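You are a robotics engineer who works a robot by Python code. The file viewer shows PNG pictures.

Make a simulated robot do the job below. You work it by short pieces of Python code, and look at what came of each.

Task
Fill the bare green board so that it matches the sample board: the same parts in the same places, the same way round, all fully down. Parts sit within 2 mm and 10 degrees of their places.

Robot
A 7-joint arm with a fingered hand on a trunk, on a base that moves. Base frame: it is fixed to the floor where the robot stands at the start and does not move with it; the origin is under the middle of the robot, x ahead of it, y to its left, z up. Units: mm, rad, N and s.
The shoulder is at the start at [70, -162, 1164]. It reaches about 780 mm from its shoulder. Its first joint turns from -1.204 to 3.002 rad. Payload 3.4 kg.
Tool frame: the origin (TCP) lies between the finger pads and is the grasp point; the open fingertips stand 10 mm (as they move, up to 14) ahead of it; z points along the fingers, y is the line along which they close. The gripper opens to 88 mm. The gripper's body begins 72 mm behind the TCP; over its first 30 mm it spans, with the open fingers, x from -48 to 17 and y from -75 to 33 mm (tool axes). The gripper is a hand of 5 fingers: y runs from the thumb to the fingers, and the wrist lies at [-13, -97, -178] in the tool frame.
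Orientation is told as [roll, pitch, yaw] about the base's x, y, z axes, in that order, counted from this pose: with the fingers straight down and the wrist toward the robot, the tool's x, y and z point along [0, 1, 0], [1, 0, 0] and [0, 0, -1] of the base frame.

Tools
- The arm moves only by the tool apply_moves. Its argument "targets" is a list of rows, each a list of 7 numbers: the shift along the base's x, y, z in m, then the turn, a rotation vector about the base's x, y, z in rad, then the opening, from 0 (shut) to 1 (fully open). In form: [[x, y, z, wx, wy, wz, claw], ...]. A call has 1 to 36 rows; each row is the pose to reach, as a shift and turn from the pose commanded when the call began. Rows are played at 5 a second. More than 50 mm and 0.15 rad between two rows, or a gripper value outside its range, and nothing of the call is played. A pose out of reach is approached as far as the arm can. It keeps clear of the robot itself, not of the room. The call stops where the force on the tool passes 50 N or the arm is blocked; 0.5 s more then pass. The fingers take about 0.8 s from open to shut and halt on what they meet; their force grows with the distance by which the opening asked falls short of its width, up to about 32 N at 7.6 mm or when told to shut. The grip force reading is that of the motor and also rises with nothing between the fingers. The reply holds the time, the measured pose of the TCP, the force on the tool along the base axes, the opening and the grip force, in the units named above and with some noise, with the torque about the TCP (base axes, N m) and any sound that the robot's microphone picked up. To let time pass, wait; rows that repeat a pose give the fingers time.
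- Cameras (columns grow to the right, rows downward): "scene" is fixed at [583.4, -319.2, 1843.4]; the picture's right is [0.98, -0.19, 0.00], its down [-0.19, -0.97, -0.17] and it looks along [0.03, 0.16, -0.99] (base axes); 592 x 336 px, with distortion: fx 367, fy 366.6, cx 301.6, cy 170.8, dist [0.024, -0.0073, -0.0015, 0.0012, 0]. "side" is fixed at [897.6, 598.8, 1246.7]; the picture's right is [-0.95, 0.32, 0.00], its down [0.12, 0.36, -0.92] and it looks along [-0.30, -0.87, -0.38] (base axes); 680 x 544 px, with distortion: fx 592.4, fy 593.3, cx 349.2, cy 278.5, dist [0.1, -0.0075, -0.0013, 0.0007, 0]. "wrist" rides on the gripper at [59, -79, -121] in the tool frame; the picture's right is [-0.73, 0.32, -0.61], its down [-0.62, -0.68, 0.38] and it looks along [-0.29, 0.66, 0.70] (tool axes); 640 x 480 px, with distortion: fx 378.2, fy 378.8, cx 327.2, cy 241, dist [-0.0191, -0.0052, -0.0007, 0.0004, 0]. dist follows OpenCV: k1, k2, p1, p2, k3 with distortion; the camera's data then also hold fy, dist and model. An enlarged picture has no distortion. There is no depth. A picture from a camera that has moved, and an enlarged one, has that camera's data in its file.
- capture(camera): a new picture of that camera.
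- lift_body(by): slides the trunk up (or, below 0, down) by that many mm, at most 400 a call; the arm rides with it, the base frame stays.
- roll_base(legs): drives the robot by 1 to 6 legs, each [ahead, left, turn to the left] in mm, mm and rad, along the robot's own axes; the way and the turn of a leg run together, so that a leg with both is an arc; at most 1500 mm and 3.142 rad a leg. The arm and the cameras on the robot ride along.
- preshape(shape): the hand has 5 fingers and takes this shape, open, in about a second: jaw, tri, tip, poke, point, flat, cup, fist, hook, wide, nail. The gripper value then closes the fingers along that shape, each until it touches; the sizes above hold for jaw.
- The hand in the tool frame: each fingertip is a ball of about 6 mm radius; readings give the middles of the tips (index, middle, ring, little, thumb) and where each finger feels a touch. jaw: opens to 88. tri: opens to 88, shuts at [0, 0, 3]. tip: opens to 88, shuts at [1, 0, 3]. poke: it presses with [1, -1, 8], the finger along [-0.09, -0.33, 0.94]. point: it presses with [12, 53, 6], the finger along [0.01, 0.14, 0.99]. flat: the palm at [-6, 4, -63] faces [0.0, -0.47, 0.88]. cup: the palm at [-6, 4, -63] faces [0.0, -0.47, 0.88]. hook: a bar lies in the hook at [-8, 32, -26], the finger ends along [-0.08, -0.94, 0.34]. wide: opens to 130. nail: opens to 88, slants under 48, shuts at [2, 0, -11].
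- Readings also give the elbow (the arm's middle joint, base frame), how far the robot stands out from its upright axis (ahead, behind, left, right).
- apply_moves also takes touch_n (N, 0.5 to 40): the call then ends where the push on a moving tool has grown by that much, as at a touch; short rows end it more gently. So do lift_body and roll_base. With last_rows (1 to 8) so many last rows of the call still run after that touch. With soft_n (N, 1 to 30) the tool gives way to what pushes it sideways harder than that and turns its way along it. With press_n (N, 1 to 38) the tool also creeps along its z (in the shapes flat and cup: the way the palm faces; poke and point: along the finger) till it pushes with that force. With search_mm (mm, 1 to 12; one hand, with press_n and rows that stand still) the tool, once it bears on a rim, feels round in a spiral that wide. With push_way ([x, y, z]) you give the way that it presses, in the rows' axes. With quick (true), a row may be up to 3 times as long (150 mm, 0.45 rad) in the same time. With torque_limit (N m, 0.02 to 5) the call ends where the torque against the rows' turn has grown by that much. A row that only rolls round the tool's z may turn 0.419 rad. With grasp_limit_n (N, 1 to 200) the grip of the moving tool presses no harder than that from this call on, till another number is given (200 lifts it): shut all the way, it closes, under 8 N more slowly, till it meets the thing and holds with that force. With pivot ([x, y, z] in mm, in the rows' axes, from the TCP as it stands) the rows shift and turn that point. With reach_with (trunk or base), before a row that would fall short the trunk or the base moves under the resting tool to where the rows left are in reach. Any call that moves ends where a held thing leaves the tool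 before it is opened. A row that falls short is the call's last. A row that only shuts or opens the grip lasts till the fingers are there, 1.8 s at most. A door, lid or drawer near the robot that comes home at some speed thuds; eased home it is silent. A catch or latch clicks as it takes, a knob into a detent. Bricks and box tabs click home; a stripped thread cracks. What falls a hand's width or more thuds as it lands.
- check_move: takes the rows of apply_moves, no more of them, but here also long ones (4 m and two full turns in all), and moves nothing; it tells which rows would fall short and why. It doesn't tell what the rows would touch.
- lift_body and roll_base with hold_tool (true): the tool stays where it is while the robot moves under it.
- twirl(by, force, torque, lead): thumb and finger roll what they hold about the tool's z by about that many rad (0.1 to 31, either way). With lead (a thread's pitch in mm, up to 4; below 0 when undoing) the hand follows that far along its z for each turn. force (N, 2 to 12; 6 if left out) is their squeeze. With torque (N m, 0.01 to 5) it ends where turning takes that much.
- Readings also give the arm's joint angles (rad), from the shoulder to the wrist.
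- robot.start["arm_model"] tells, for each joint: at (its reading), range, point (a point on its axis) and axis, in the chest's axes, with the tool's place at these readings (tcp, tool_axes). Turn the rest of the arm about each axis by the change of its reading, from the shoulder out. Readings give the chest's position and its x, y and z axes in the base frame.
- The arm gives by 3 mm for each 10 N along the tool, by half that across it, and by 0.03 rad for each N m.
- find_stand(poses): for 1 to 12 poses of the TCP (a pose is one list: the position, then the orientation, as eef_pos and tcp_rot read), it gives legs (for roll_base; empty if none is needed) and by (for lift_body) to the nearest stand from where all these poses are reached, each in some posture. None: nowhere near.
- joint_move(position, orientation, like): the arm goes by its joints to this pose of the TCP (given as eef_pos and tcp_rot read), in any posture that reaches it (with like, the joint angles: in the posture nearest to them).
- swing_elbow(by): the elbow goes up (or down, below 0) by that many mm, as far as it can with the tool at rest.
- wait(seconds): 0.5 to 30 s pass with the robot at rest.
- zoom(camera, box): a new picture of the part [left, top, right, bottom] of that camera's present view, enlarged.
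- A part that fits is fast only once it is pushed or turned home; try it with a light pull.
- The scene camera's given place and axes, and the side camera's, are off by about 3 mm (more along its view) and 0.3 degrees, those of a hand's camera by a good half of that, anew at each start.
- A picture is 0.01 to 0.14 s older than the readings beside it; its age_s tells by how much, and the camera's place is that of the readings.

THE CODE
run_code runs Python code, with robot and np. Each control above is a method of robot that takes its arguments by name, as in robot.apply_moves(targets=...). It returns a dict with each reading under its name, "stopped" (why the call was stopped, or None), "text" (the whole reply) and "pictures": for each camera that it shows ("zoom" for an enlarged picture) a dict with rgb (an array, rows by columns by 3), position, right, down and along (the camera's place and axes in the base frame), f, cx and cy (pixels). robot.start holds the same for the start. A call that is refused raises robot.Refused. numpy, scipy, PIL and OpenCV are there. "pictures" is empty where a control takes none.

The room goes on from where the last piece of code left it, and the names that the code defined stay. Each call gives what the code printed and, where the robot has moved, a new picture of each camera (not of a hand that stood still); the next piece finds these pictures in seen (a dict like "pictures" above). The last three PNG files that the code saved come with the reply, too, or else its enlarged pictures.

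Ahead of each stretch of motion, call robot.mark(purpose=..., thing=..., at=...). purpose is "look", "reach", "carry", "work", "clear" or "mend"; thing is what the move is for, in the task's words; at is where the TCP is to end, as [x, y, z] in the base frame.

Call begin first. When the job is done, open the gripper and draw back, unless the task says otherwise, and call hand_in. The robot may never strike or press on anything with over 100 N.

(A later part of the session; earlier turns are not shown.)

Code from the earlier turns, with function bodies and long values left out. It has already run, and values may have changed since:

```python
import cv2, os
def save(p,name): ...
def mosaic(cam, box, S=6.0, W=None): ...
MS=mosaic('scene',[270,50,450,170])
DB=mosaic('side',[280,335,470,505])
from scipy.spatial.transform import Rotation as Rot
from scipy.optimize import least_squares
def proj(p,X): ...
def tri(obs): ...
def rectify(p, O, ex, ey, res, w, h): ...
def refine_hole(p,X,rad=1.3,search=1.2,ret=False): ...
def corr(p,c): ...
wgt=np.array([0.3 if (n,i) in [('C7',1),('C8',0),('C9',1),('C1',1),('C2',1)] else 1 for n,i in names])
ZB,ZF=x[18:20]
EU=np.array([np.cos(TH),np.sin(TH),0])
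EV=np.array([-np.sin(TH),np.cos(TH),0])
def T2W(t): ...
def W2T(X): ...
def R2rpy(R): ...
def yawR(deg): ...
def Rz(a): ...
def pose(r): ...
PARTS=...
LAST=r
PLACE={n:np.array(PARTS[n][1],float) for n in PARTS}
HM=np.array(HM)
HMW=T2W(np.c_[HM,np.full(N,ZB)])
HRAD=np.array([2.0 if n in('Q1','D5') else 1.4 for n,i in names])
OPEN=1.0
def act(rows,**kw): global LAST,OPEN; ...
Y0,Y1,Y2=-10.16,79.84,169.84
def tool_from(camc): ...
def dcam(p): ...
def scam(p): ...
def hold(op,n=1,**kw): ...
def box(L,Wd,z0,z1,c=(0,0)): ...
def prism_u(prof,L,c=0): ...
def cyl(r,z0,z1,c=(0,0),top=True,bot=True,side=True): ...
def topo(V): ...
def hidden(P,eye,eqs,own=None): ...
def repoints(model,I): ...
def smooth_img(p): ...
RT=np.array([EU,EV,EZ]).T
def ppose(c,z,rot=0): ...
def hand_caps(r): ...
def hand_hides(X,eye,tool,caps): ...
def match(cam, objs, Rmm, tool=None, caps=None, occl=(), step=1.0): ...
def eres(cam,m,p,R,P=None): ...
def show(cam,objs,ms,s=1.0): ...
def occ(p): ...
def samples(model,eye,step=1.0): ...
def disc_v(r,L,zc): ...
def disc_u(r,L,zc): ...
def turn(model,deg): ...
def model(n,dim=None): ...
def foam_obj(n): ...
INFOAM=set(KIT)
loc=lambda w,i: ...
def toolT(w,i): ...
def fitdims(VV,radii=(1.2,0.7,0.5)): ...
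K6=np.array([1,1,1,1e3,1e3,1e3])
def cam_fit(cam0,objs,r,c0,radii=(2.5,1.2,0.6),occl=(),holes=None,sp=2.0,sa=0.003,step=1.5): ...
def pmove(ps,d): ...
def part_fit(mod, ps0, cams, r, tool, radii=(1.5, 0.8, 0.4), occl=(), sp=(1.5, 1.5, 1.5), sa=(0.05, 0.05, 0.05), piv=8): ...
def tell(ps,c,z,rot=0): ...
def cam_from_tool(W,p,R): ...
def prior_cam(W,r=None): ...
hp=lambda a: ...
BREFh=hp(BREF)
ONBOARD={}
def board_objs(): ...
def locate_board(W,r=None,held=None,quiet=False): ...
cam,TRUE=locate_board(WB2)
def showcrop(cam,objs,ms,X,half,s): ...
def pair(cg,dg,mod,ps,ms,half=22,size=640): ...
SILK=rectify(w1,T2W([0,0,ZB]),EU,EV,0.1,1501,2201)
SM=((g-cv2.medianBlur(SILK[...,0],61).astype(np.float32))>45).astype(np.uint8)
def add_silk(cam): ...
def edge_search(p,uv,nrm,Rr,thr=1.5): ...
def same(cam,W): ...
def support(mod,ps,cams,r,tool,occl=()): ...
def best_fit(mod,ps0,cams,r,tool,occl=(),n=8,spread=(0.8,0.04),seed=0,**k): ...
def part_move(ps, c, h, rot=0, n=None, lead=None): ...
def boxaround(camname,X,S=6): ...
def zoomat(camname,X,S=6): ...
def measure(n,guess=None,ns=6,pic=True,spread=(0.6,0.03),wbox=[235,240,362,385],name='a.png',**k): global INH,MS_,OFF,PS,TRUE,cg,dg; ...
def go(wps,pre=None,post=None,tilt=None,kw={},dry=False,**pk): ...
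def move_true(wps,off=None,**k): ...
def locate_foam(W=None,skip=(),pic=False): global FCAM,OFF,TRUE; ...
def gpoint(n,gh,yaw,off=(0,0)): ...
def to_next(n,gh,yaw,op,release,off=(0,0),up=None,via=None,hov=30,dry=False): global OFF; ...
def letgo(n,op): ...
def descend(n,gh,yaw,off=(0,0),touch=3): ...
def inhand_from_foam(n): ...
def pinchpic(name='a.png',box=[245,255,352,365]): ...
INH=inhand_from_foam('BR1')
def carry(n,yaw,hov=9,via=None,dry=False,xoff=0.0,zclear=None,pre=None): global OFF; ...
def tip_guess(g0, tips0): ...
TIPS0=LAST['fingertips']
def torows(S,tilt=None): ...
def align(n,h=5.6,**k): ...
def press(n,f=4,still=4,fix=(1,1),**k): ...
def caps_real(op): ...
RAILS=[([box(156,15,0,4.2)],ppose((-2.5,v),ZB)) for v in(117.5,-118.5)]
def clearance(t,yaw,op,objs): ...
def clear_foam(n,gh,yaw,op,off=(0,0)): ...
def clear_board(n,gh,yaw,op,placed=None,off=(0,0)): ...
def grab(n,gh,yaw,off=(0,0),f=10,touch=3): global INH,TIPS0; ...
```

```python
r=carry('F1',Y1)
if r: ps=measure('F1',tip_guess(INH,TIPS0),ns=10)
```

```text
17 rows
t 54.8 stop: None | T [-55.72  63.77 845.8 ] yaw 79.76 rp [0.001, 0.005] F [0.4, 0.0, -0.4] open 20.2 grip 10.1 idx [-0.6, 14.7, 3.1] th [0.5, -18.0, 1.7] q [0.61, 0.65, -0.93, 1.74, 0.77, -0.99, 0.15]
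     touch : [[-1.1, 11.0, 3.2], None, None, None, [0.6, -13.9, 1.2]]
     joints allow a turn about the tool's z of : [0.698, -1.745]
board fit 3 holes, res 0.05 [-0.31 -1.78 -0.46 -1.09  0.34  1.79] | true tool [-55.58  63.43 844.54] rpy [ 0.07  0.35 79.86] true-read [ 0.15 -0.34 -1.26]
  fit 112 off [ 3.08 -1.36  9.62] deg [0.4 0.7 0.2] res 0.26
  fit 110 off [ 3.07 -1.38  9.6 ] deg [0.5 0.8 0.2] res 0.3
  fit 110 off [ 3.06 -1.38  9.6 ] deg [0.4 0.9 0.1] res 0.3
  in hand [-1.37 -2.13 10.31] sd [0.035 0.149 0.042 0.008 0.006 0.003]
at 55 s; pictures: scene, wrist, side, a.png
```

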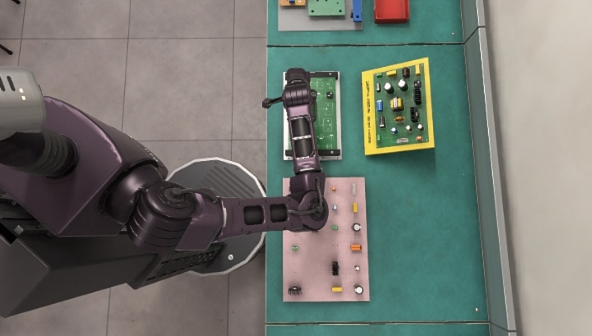

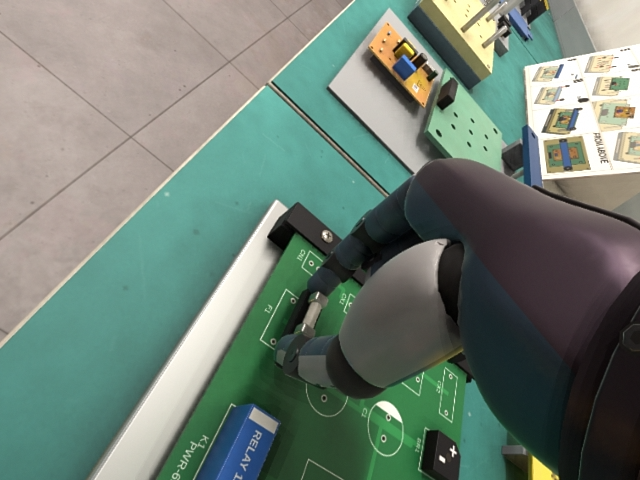

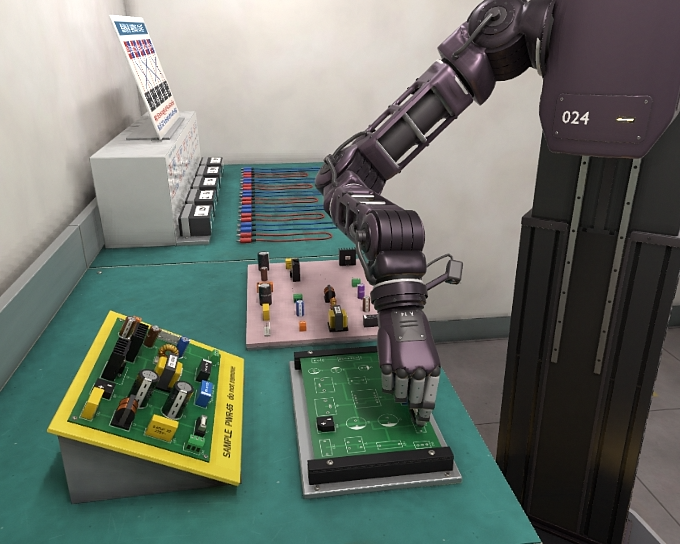

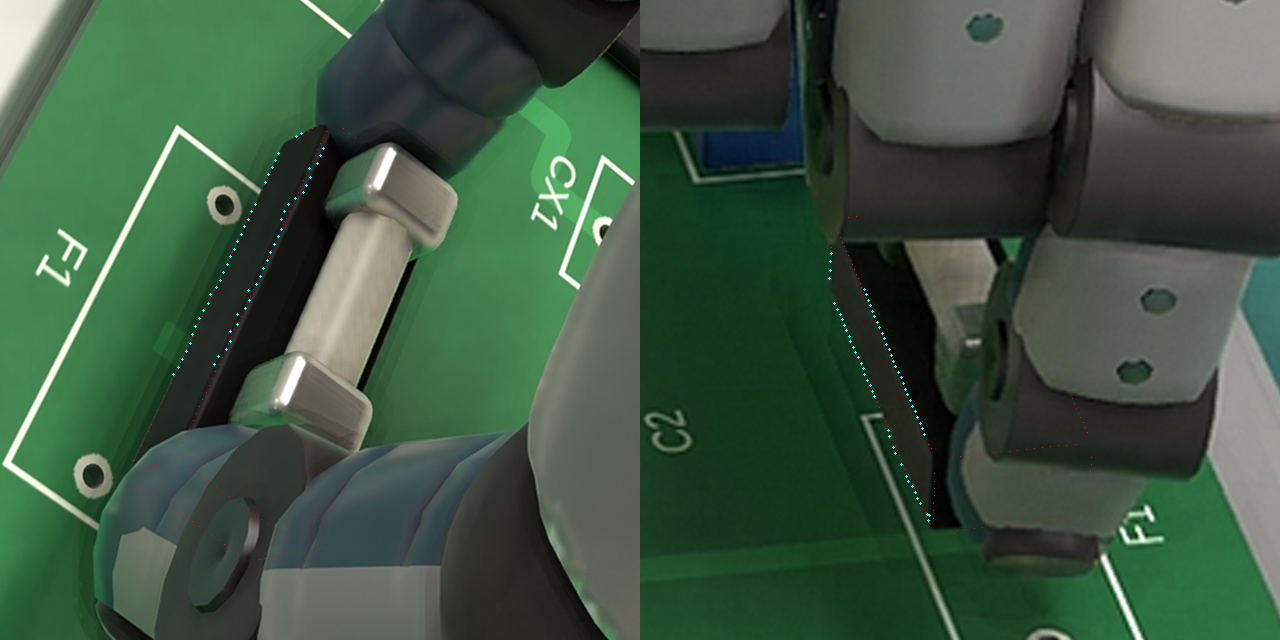

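```python
def hpf(a): a=a.astype(np.float32); return cv2.GaussianBlur(a,(0,0),1.6)-cv2.GaussianBlur(a,(0,0),9)
SILKh=hpf(SILK[...,0]); mk=np.zeros(SILKh.shape,np.uint8); mk[45:-45,75:1390]=255
kp=cv2.goodFeaturesToTrack(cv2.GaussianBlur(SM.astype(np.float32),(0,0),3),400,0.08,38,mask=mk,blockSize=21)[:,0].round().astype(int)
KPT=np.c_[(kp[:,0]-750)*0.1,-(kp[:,1]-1100)*0.1]; keep=np.hypot(*(KPT[:,None]-HM[None]).transpose(2,0,1)).min(1)>2.5; kp=kp[keep]; KPT=KPT[keep]; KPW=T2W(np.c_[KPT,np.full(len(KPT),ZB)]); print(len(kp))
def patch_obs(cam,k,search):
    s=int(search/0.1); n=2*(22+s+12)+1; im=hpf(rectify(cam,KPW[k],EU,EV,0.1,n,n)[...,0])[12:-12,12:-12]; x,y=kp[k]
    m=cv2.matchTemplate(im,SILKh[y-22:y+23,x-22:x+23],cv2.TM_CCOEFF_NORMED); j,i=np.unravel_index(m.argmax(),m.shape)
    if not(0<i<2*s and 0<j<2*s): return None,0
    di=0.5*(m[j,i-1]-m[j,i+1])/(m[j,i-1]-2*m[j,i]+m[j,i+1]-1e-9); dj=0.5*(m[j-1,i]-m[j+1,i])/(m[j-1,i]-2*m[j,i]+m[j+1,i]-1e-9)
    return proj(cam,KPW[k]+EU*(i+di-s)*0.1-EV*(j+dj-s)*0.1),m[j,i]
def locate_board(W,r=None,held=None,quiet=False):
    r=r or LAST; cam=prior_cam(W,r); caps=hand_caps(r); tool=tool_from(cam)
    im=hp(rectify(cam,T2W([0,0,ZB]),EU,EV,0.25,601,881)[...,0].astype(np.float32))
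    u_,v_=np.meshgrid((np.arange(0,601,8)-300)*0.25,-(np.arange(0,881,8)-440)*0.25); X=T2W(np.stack([u_.ravel(),v_.ravel(),np.full(u_.size,ZB)],1))
    blk=board_objs()+([held] if held else [])+RAILS
    def vis(X,cam,g=1.0):
        ok=~hand_hides(X,cam['position'],tool,caps)&(((X-cam['position'])@cam['along'])>30)
        for m,(p,R) in blk: ok&=~hidden((X-p)@R,R.T@(cam['position']-p),[e-[0,0,0,g] for e in samples(m,R.T@(cam['position']-p),50)[3]])
        uv=proj(cam,X); h,w=cam['rgb'].shape[:2]; return ok&(uv[:,0]>25)&(uv[:,0]<w-25)&(uv[:,1]>25)&(uv[:,1]<h-25)
    mask=cv2.resize((vis(X,cam,2)&(u_.ravel()>-70)&(u_.ravel()<65)).reshape(u_.shape).astype(np.float32),(601,881))
    cc=cv2.matchTemplate(im*mask,BREFh[22:-22,22:-22],cv2.TM_CCORR); j,i=np.unravel_index(cc.argmax(),cc.shape); sh=EU*(i-22)*0.25-EV*(j-22)*0.25
    cam0=cam; c=np.r_[-sh,0,0,0]
    for search in(1.5,0.7):
        cam=corr(cam0,c); tool=tool_from(cam); Xh=[];uv=[];sg=[]
        for k in np.where(vis(HMW,cam)&(wgt==1))[0]:
            a,s,Y=refine_hole(cam,HMW[k],HRAD[k],search)
            if s>0.8: Xh.append(HMW[k]); uv.append(a); sg.append(0.35)
        nh=len(Xh)
        for k in np.where(vis(KPW,cam,1.5))[0]:
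            a,s=patch_obs(cam,k,search)
            if s>0.78: Xh.append(KPW[k]); uv.append(a); sg.append(0.6)
        Xh=np.array(Xh); uv=np.array(uv); sg=np.array(sg)[:,None]
        s=least_squares(lambda c:np.r_[((proj(corr(cam0,c),Xh)-uv)/sg).ravel(),c[:3]/2.0,c[3:]/0.0025],c,x_scale=1/K6,loss='cauchy'); c=s.x
    cam=corr(cam0,c); pt,Rt=tool_from(cam); t=W2T(pose(r)[0])
    if not quiet: print('board fit',nh,'+',len(Xh)-nh,'res',np.median(np.abs(proj(cam,Xh)-uv)).round(2),'| true tool',W2T(pt).round(2),'rpy',np.degrees(R2rpy(Rt)).round(2),'true-read',(W2T(pt)-t).round(2))
    return cam,(pt,Rt)
ps=measure('F1',ns=8)
```

```text
105
board fit 3 + 17 res 0.03 | true tool [-55.54  63.43 844.5 ] rpy [ 0.08  0.33 79.89] true-read [ 0.18 -0.34 -1.3 ]
  fit 108 off [ 3.11 -1.33  9.45] deg [ 0.8  0.2 -0.1] res 0.4
  fit 107 off [ 3.1  -1.38  9.55] deg [0.4 0.8 0.1] res 0.32
  fit 107 off [ 3.09 -1.37  9.52] deg [0.7 0.7 0. ] res 0.35
  in hand [-1.36 -2.1  10.43] sd [0.042 0.149 0.051 0.008 0.007 0.003]
at 55 s; pictures: a.png
```

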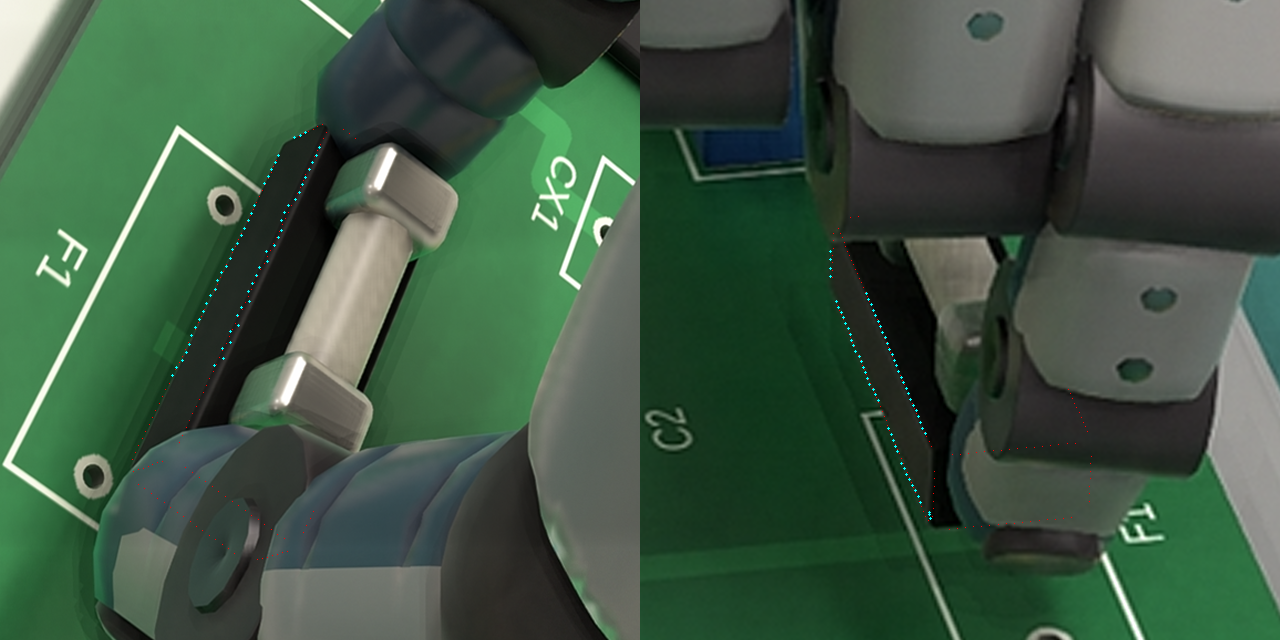

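```python
def part_move(ps,c,h,rot=0,n=None,lead=None,dead=1.0):
    pT,RTg=ppose(c,ZB+h,rot); dR=Rot.from_matrix(RTg@ps[1].T).as_rotvec()
    if np.degrees(np.hypot(*dR[:2]))<dead*1.3: dR[:2]=0
    if np.degrees(abs(dR[2]))<dead*0.6: dR[2]=0
    # aim with the pin tips
    tip=ps[0]+ps[1]@[0,0,-4.2]; d=(pT+[0,0,-4.2])-tip; pt=TRUE[0]; dist=np.linalg.norm(d)
    n=n or int(np.clip(np.ceil(max(dist/3,np.linalg.norm(dR)/0.04)),2,8)); rows=[]
    for k in range(1,n+1):
        s=k/n; s=s*s*(3-2*s)*0.5+s*0.5; sl=min(1,s*(lead or 1.3)); Rk=Rot.from_rotvec(dR*sl).as_matrix()
        rows.append([*((tip+d*[sl,sl,s]+Rk@(pt-tip)-pt)/1000).tolist(),*(dR*sl).tolist(),OPEN])
    return rows
ps=align('F1',h=5.8)
```

```text
t 55.6 stop: None | T [-59.63  64.59 841.5 ] yaw 79.76 rp [0.001, 0.005] F [0.6, 0.3, 0.1] open 20.2 grip 9.8 idx [-0.6, 14.7, 3.1] th [0.5, -18.0, 1.7] q [0.6, 0.64, -0.93, 1.73, 0.76, -0.99, 0.16]
     touch : [[-0.2, 11.9, 3.4], None, None, None, [-0.2, -13.7, 1.8]]
     joints allow a turn about the tool's z of : [0.698, -1.745]
board fit 1 + 9 res 0.03 | true tool [-59.26  65.72 840.78] rpy [ 0.08  0.33 79.91] true-read [ 0.37  1.13 -0.72]
  fit 123 off [-0.19  1.93  4.01] deg [-0.1  6.3  0. ] res 0.11
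  fit 107 off [-0.8   0.71  6.09] deg [0.  1.3 0.1] res 0.5
  fit 107 off [-0.79  0.74  6.08] deg [0.1 1.2 0.1] res 0.52
  in hand [-1.78 -1.13 12.15] sd [0.03  0.125 0.035 0.006 0.005 0.002]
at 56 s; pictures: scene, wrist, side, a.png
```

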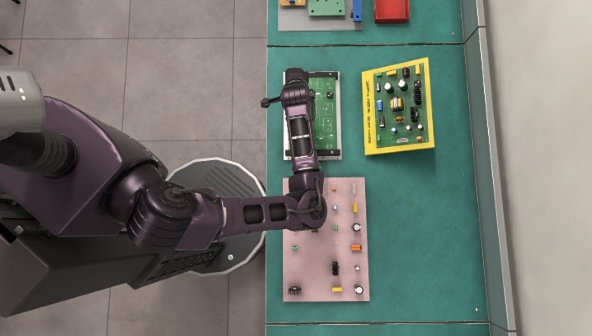

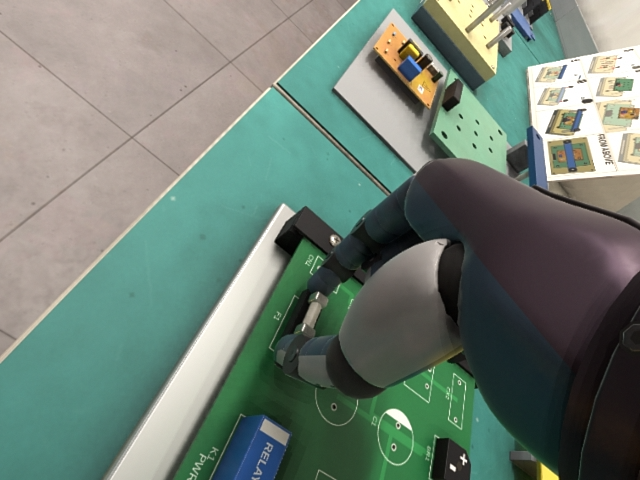

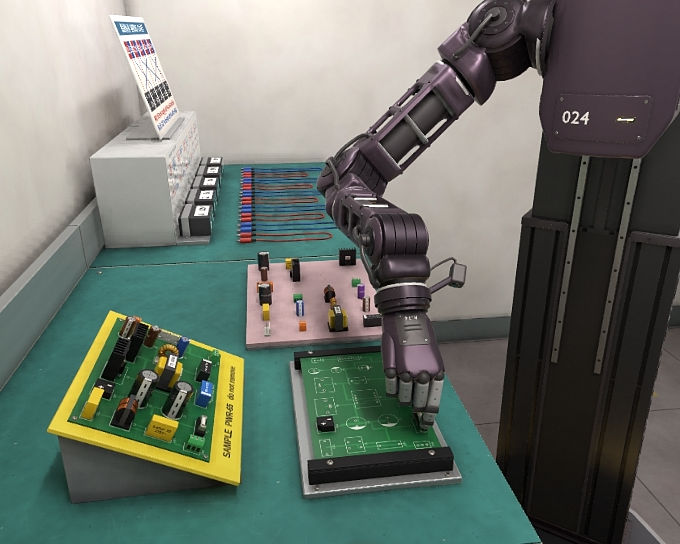

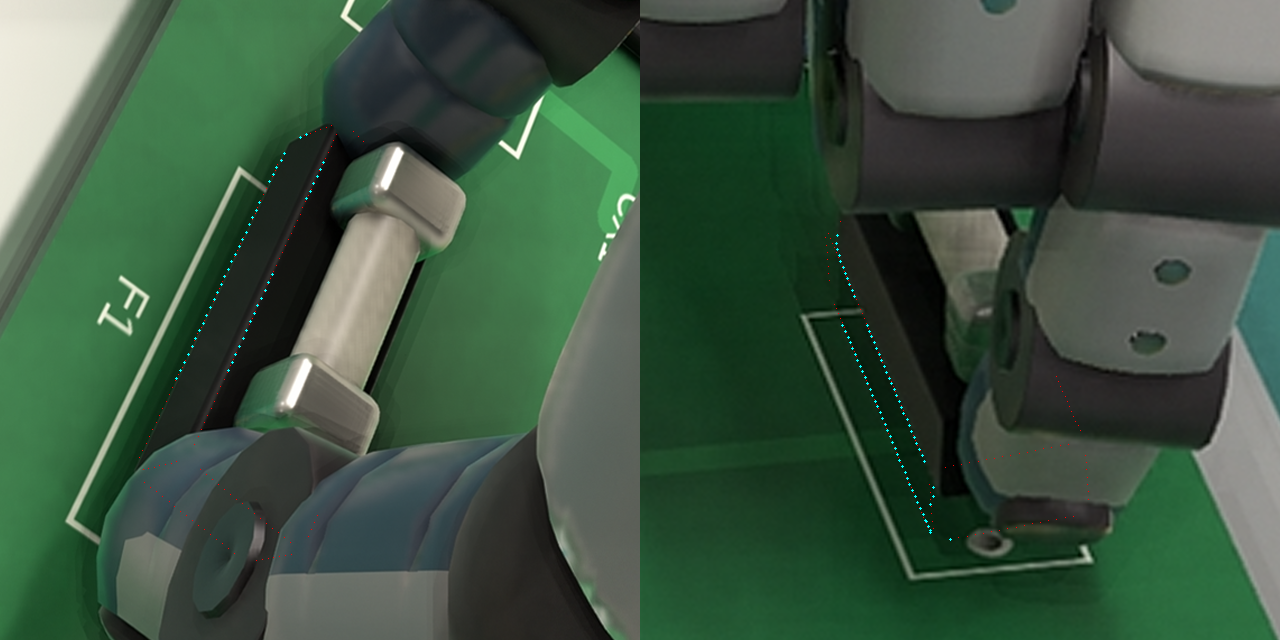

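```python
def support(mod,ps,cams,r,tool,occl=()):
    sc=0
    for cam in cams:
        m=match(cam,[(mod,ps)],0.35,tool,hand_caps(r) if r is not None else None,occl,0.6)[0]
        if m is not None:
            e=eres(cam,m,*ps)*min(m['sc'],8); im=smooth_img(cam); f=lambda s:cv2.remap(im,*[(m['e']+s*m['n'])[:,k].astype(np.float32)[None] for k in(0,1)],cv2.INTER_LINEAR)[0]
            g=np.linalg.norm(f(1.5)-f(-1.5),axis=1); sc+=(np.exp(-0.5*(e/1.2)**2)*np.clip(g/22,0.1,1)).sum()
    return sc
def best_fit(mod,ps0,cams,r,tool,occl=(),n=8,spread=(0.8,0.04),seed=0,pen=(1.0,3.0),**k):
    rng=np.random.default_rng(seed); out=[]; c0=ps0[0]+ps0[1]@[0,0,8]
    for i in range(n):
        d=np.r_[rng.normal(0,spread[0],3),rng.normal(0,spread[1],3)]*(i>1); Rd=Rot.from_rotvec(d[3:]).as_matrix()
        ps,ms,sd,e=part_fit(mod,(c0+d[:3]+Rd@(ps0[0]-c0),Rd@ps0[1]),cams,r,tool,radii=(0.6,0.4) if i==0 else (1.5,0.8,0.4),occl=occl,**k)
        dp=np.linalg.norm(ps[0]+ps[1]@[0,0,8]-c0); da=np.degrees(Rot.from_matrix(ps[1]@ps0[1].T).magnitude())
        out.append((support(mod,ps,cams,r,tool,occl)-2*((dp/pen[0])**2+(da/pen[1])**2),ps,ms,sd,e))
    out.sort(key=lambda o:-o[0]); return out
INH=(np.array([-1.36,-2.1,10.43]),yawR(79.89).T@RT)
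ps=measure('F1',pen=(0.6,2))
e,a=tell(PS,PLACE['F1'],ZB)
if abs(e[2]-6)<0.6: ps=press('F1',pen=(0.8,2))
```

```text
board fit 1 + 9 res 0.03 | true tool [-59.26  65.73 840.77] rpy [ 0.08  0.33 79.92] true-read [ 0.37  1.13 -0.73]
  fit 106 off [-0.8   0.72  6.07] deg [-0.1  1.2  0.1] res 0.48
  fit 106 off [-0.8   0.71  6.08] deg [-0.1  1.3  0.1] res 0.52
  fit 106 off [-0.8   0.71  6.08] deg [-0.1  1.3  0.1] res 0.49
  in hand [-1.18 -2.35 10.09] sd [0.049 0.145 0.048 0.008 0.008 0.003]
t 56.8 stop: None | T [-59.38  63.22 838.9 ] yaw 79.81 rp [0.003, 0.003] F [-0.4, -0.1, 3.2] open 20.3 grip 10.1 idx [-0.6, 14.7, 3.1] th [0.5, -18.0, 1.7] q [0.6, 0.64, -0.93, 1.72, 0.76, -0.98, 0.15]
     mean force : [0.05, -0.02, 3.68]
     touch : [[-0.2, 11.0, 3.3], None, None, None, [-1.4, -14.0, 1.9]]
     joints allow a turn about the tool's z of : [0.698, -1.745]
board fit 1 + 7 res 0.06 | true tool [-58.69  65.59 838.26] rpy [ 0.09  0.23 79.95] true-read [ 0.69  2.37 -0.64]
  fit 101 off [-0.03  0.64  4.28] deg [ 0.1 -0.5  0.3] res 0.46
  fit 101 off [-0.03  0.63  4.28] deg [ 0.2 -0.5  0.3] res 0.48
  fit 100 off [-0.02  0.74  4.29] deg [ 0.2 -0.6  0.3] res 0.53
  in hand [-1.38 -2.31  9.36] sd [0.051 0.199 0.049 0.008 0.007 0.003]
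at 57 s; pictures: scene, wrist, side, a.png
```

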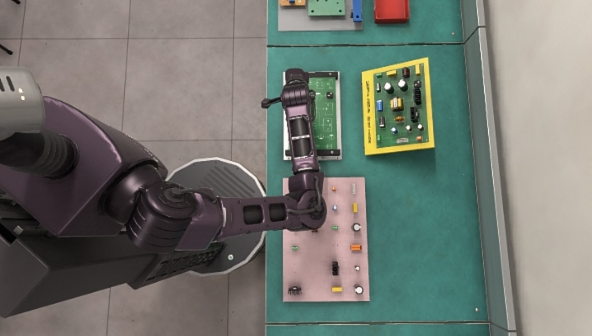

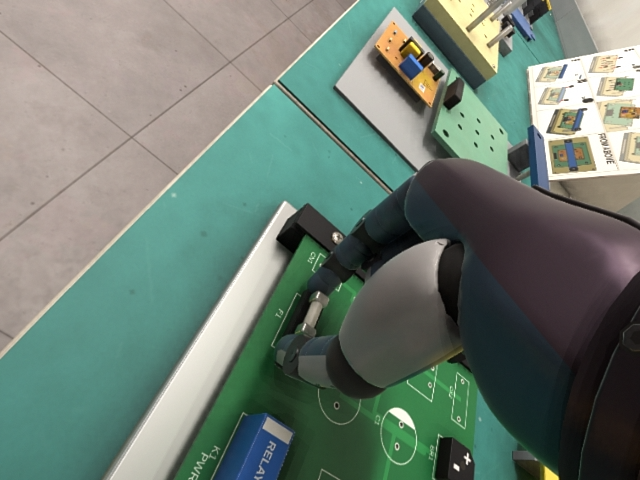

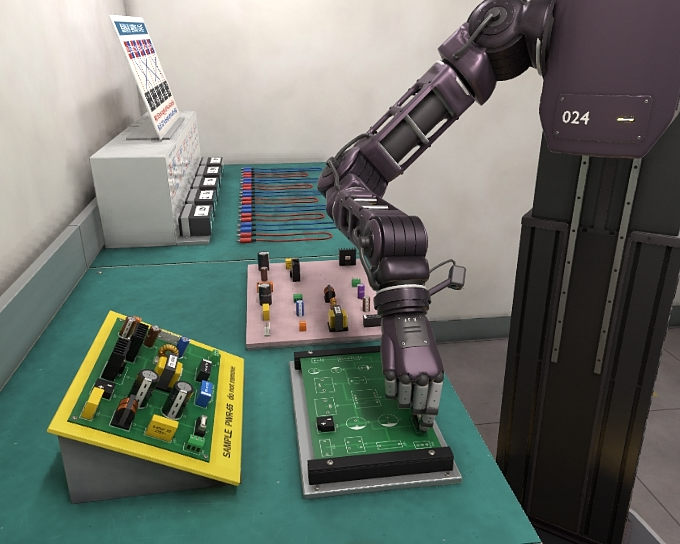

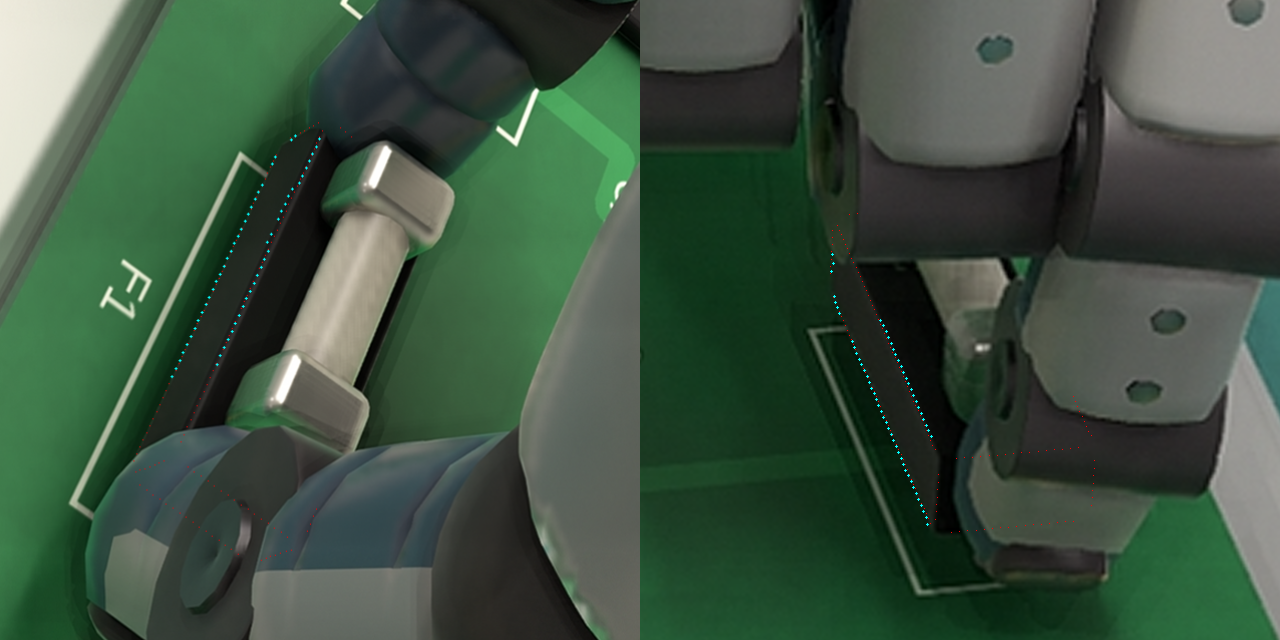

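```python
ps=press('F1',fix=(1.4,0),f=3,still=5,pen=(0.8,2))
```

```text
t 58.2 stop: None | T [-59.66  63.07 839.6 ] yaw 79.87 rp [0.002, 0.004] F [0.7, 1.4, 3.2] open 19.7 grip 10.1 idx [0.2, 16.0, 2.7] th [0.0, -17.5, 2.1] q [0.6, 0.64, -0.93, 1.73, 0.75, -0.98, 0.15]
     mean force : [-0.18, 0.57, 2.92]
     touch : [[0.3, 13.0, 3.2], None, None, None, [0.9, -13.5, 2.4]]
     joints allow a turn about the tool's z of : [0.698, -1.745]
board fit 1 + 7 res 0.03 | true tool [-59.    64.71 838.27] rpy [ 0.09  0.23 79.93] true-read [ 0.66  1.65 -1.33]
  fit 116 off [-0.04  0.6   4.23] deg [-0.  -1.   0.4] res 0.48
  fit 116 off [-0.04  0.6   4.23] deg [-0.  -1.1  0.3] res 0.51
  fit 116 off [-0.04  0.6   4.23] deg [-0.1 -1.1  0.4] res 0.47
  in hand [-1.67 -1.47  9.42] sd [0.039 0.123 0.046 0.007 0.007 0.003]
at 58 s; pictures: scene, wrist, side, a.png
```

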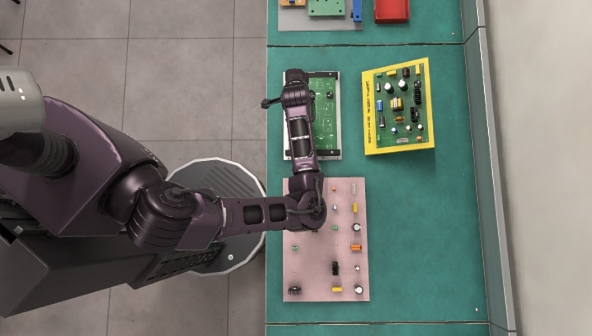

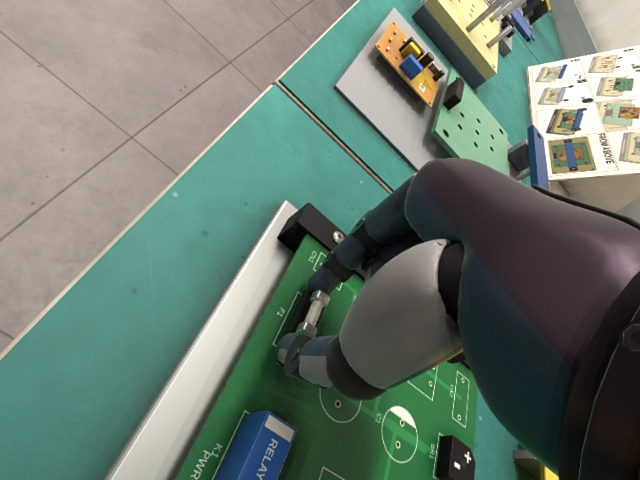

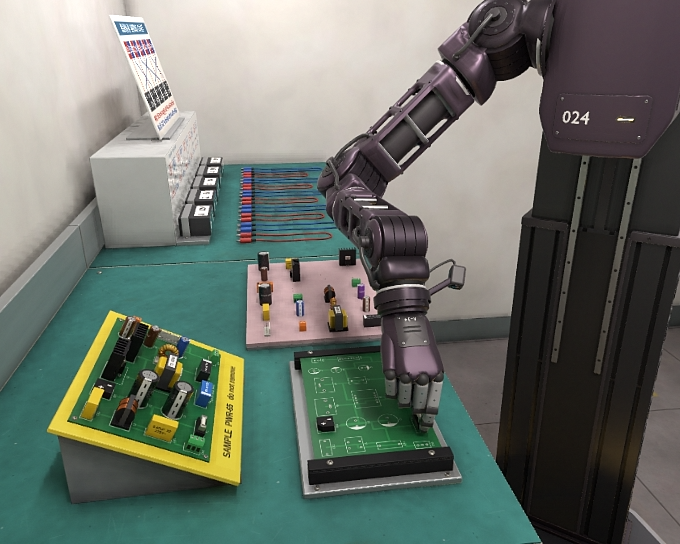

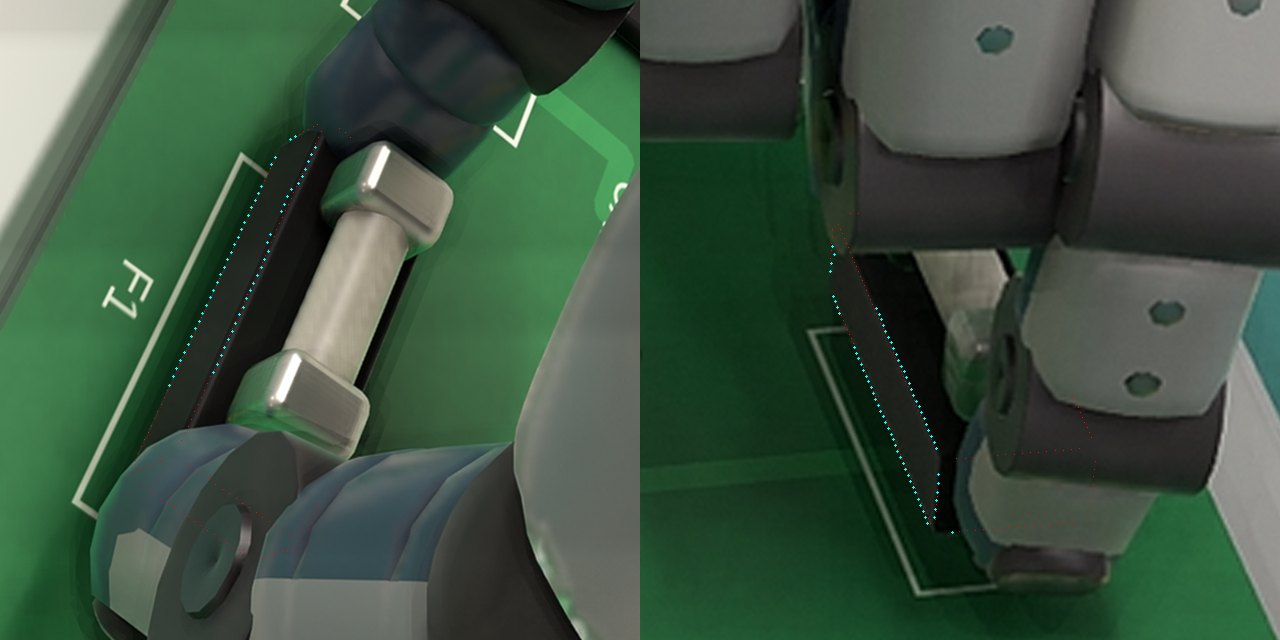

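```python
def nudge(du,dv,f,n=6,yaw=0):
    d=(EU*du+EV*dv)/1000; rows=[[*(d*0.6).tolist(),0,0,float(np.radians(yaw)*0.6),OPEN]]+[[*d.tolist(),0,0,float(np.radians(yaw)),OPEN]]*n
    return act(rows,press_n=f,push_way=[0,0,-1])
nudge(0.1,-0.6,1.2,6); ps=measure('F1',pen=(0.8,2))
```

```text
t 59.8 stop: None | T [-59.14  62.45 836.4 ] yaw 79.87 rp [0.003, 0.006] F [-0.5, -0.2, -0.1] open 19.7 grip 9.9 idx [0.2, 15.1, 4.6] th [0.0, -17.5, 2.1] q [0.59, 0.64, -0.93, 1.72, 0.76, -0.97, 0.15]
     mean force : [-0.16, 0.83, 0.33]
     touch : [[-1.2, 13.2, 4.1], None, None, None, [1.3, -13.5, 1.8]]
     joints allow a turn about the tool's z of : [0.698, -1.745]
board fit 1 + 7 res 0.02 | true tool [-58.31  63.78 835.87] rpy [ 0.14  0.35 79.93] true-read [ 0.83  1.34 -0.53]
  fit 59 off [-0.17 -1.33  1.88] deg [-1.4  6.   0. ] res 0.06
  fit 45 off [-0.43 -0.88  2.44] deg [-4.8  6.1 -1.7] res 0.24
  fit 44 off [-0.43 -0.83  2.44] deg [-4.9  6.1 -1.7] res 0.21
  in hand [-0.85 -2.46  9.37] sd [0.07  0.379 0.06  0.009 0.006 0.004]
at 60 s; pictures: scene, wrist, side, a.png
```

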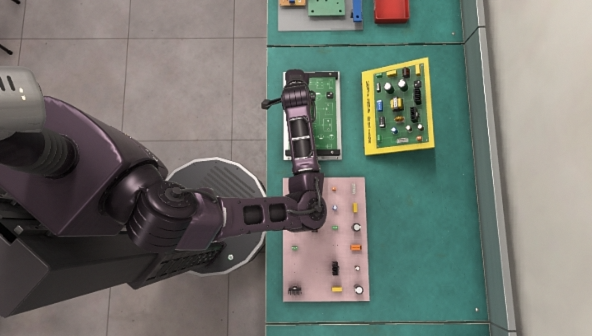

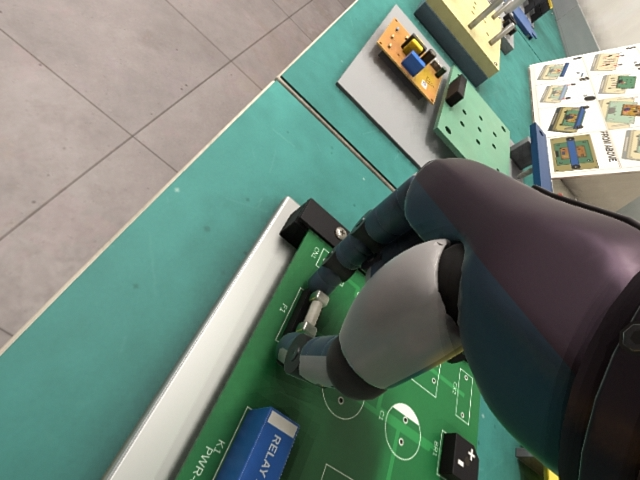

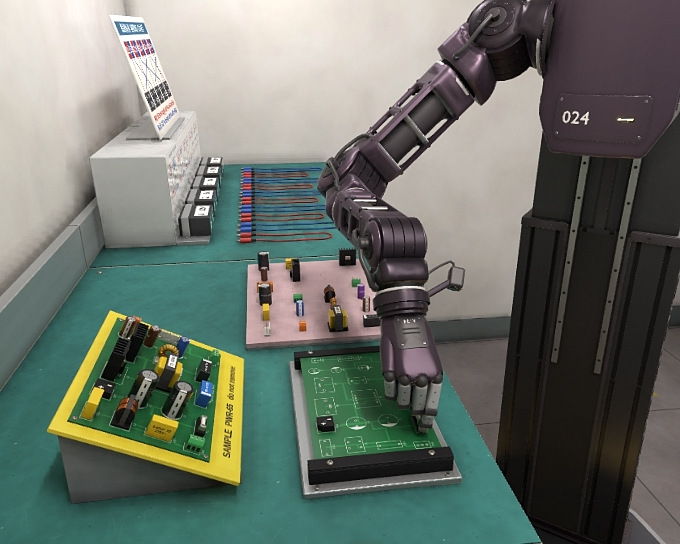

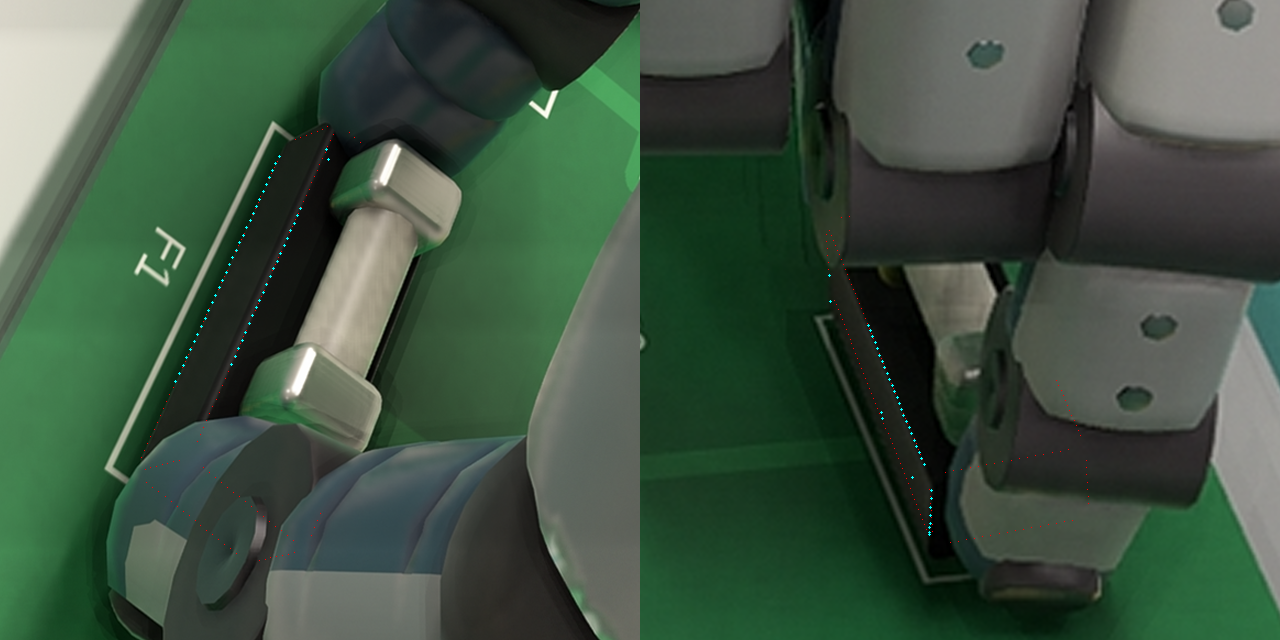

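```python
def seat(f=3.5,n=3): return act([[0,0,0,0,0,0,OPEN]]*n,press_n=f,push_way=[0,0,-1])
def seated(n,**k):
    # measure, starting from the pose of a seated part
    p,R=pose(LAST); W=mosaic('wrist',[100,60,500,480],S=3.2); cam,T=locate_board(W,quiet=True); ps=ppose(PLACE[n],ZB+0.1,PARTS[n][2])
    return measure(n,(T[1].T@(ps[0]-T[0]),T[1].T@ps[1]),**k)
seat(); ps=seated('F1',pen=(0.8,2))
```

```text
t 60.6 stop: None | T [-58.34  62.49 836.3 ] yaw 79.87 rp [0.002, 0.003] F [0.5, -0.6, 4.8] open 19.7 grip 10.2 idx [0.2, 15.1, 4.6] th [0.0, -17.5, 2.1] q [0.59, 0.64, -0.93, 1.72, 0.75, -0.96, 0.14]
     mean force : [-0.13, 0.41, 1.92]
     touch : [[1.7, 13.9, 5.6], None, None, None, [0.1, -13.3, 2.8]]
     joints allow a turn about the tool's z of : [0.698, -1.745]
board fit 1 + 7 res 0.03 | true tool [-58.37  63.92 835.11] rpy [ 0.1   0.16 79.91] true-read [-0.04  1.43 -1.19]
  fit 68 off [-0.23 -1.01  1.28] deg [-1.7  5.7 -0.2] res 0.15
  fit 68 off [-0.26 -0.96  1.33] deg [-2.   5.8 -0.4] res 0.2
  fit 67 off [-0.25 -0.93  1.3 ] deg [-1.7  5.8 -0.3] res 0.18
  in hand [-0.86 -2.3   9.21] sd [0.088 0.494 0.062 0.01  0.005 0.004]
at 61 s; pictures: scene, wrist, side, a.png
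```

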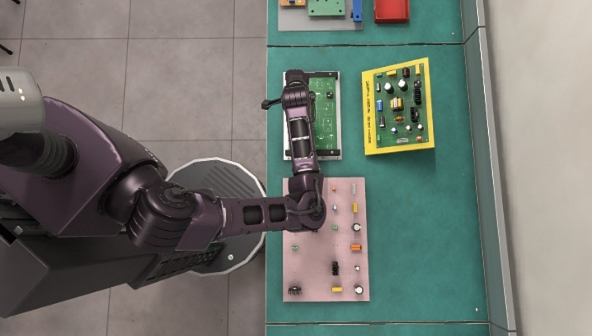

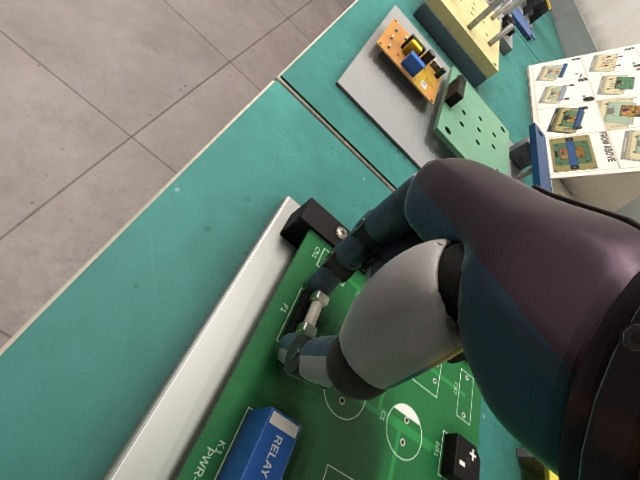

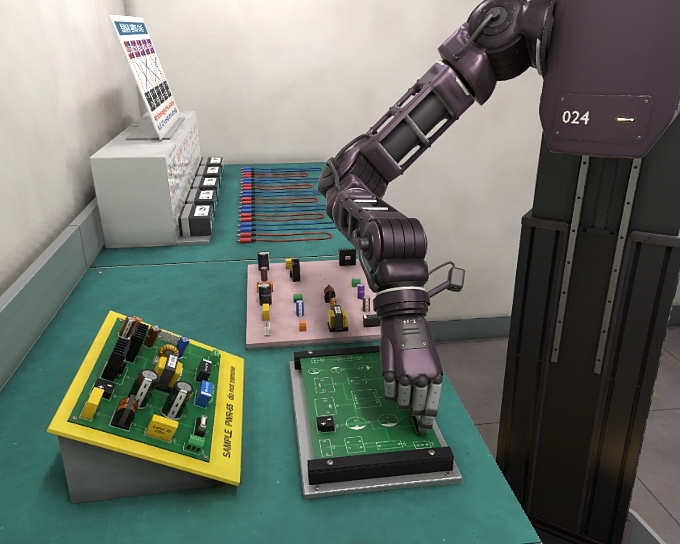

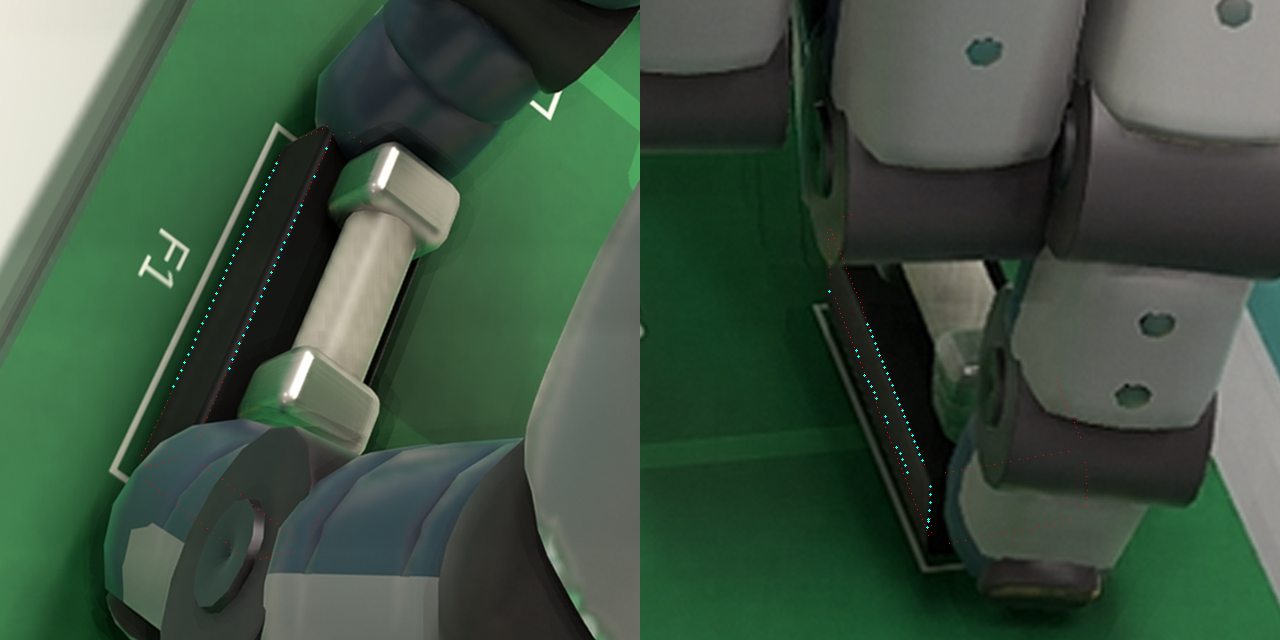

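```python
print('rail',W2T(tri([(scam(MS),(421,592)),(dcam(DB),(84,105))])[0])-[0,0,ZB],W2T(tri([(scam(MS),(94,595)),(dcam(DB),(727,58))])[0])-[0,0,ZB])
print(W2T(tri([(scam(MS),(408,163)),(dcam(DB),(167,748))])[0])-[0,0,ZB],W2T(tri([(scam(MS),(92,165)),(dcam(DB),(1017,665))])[0])-[0,0,ZB])
print(clear_foam('CN3',8.2,Y1,38),clear_board('CN3',8.2,Y0,35),clear_board('CN3',8.2,Y1,15))
letgo('F1',32)
r=to_next('CN3',8.4,Y1,39,32,off=(-1.3,0))
def checkpic(n,name='b.png'):
    z=dcam(zoomat('side',T2W([*PLACE[n],ZB+8]))); s=scam(zoomat('scene',T2W([*PLACE[n],ZB+8]))); o=[(model(n),ppose(PLACE[n],ZB,PARTS[n][2]))]
    X=T2W([*PLACE[n],ZB+PARTS[n][3]*0.4]); h=max(20,PARTS[n][3]*0.85)
    save(np.hstack([cv2.resize(showcrop(c_,o,[None],X,h,500/(2*h*c_['f']/((X-c_['position'])@c_['along']))),(500,500)) for c_ in(z,s)]),name)
checkpic('F1')
```

```text
rail [  75.141 -111.87     9.416] [ -78.248 -111.769    9.345]
[ 75.309 105.844   1.334] [-80.187 106.554   1.62 ]
[(2.6, 'CX2'), (45.1, 'C9'), (47.5, 'CN2')] [(5.1, 'rail-'), (84.8, 'K1'), (131.1, 'BR1')] [(-3.2, 'rail-'), (67.4, 'K1'), (111.1, 'BR1')]
t 62.4 stop: None | T [-58.4   62.27 835.8 ] yaw 79.87 rp [0.003, 0.003] F [0.3, 0.7, 0.2] open 34.8 grip 0.0 idx [-0.6, 22.8, 2.6] th [0.2, -22.5, 1.8] q [0.59, 0.64, -0.93, 1.72, 0.75, -0.96, 0.15]
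     mean force : [0.03, -0.42, 0.97]
     joints allow a turn about the tool's z of : [0.698, -1.745]
13 rows
t 65.4 stop: None | T [ 108.3  -223.91  850.1 ] yaw 79.81 rp [0.004, -0.001] F [1.1, -0.4, 0.9] open 39.3 grip 0.0 idx [0.1, 25.6, 3.2] th [0.8, -26.3, 2.4] q [0.12, 1.46, -0.74, 1.62, 2.12, -0.5, -1.09]
     joints allow a turn about the tool's z of : [0.175, -1.047]
foam fit [-0.92  0.44  1.38 -0.97 -1.09  1.21] res 0.42 493 | true tool [ 108.66 -221.66  850.29] rpy [ 0.16 -0.01 79.88] true-read [0.37 2.25 0.19]
at 65 s; pictures: scene, wrist, side, f.png, b.png
```

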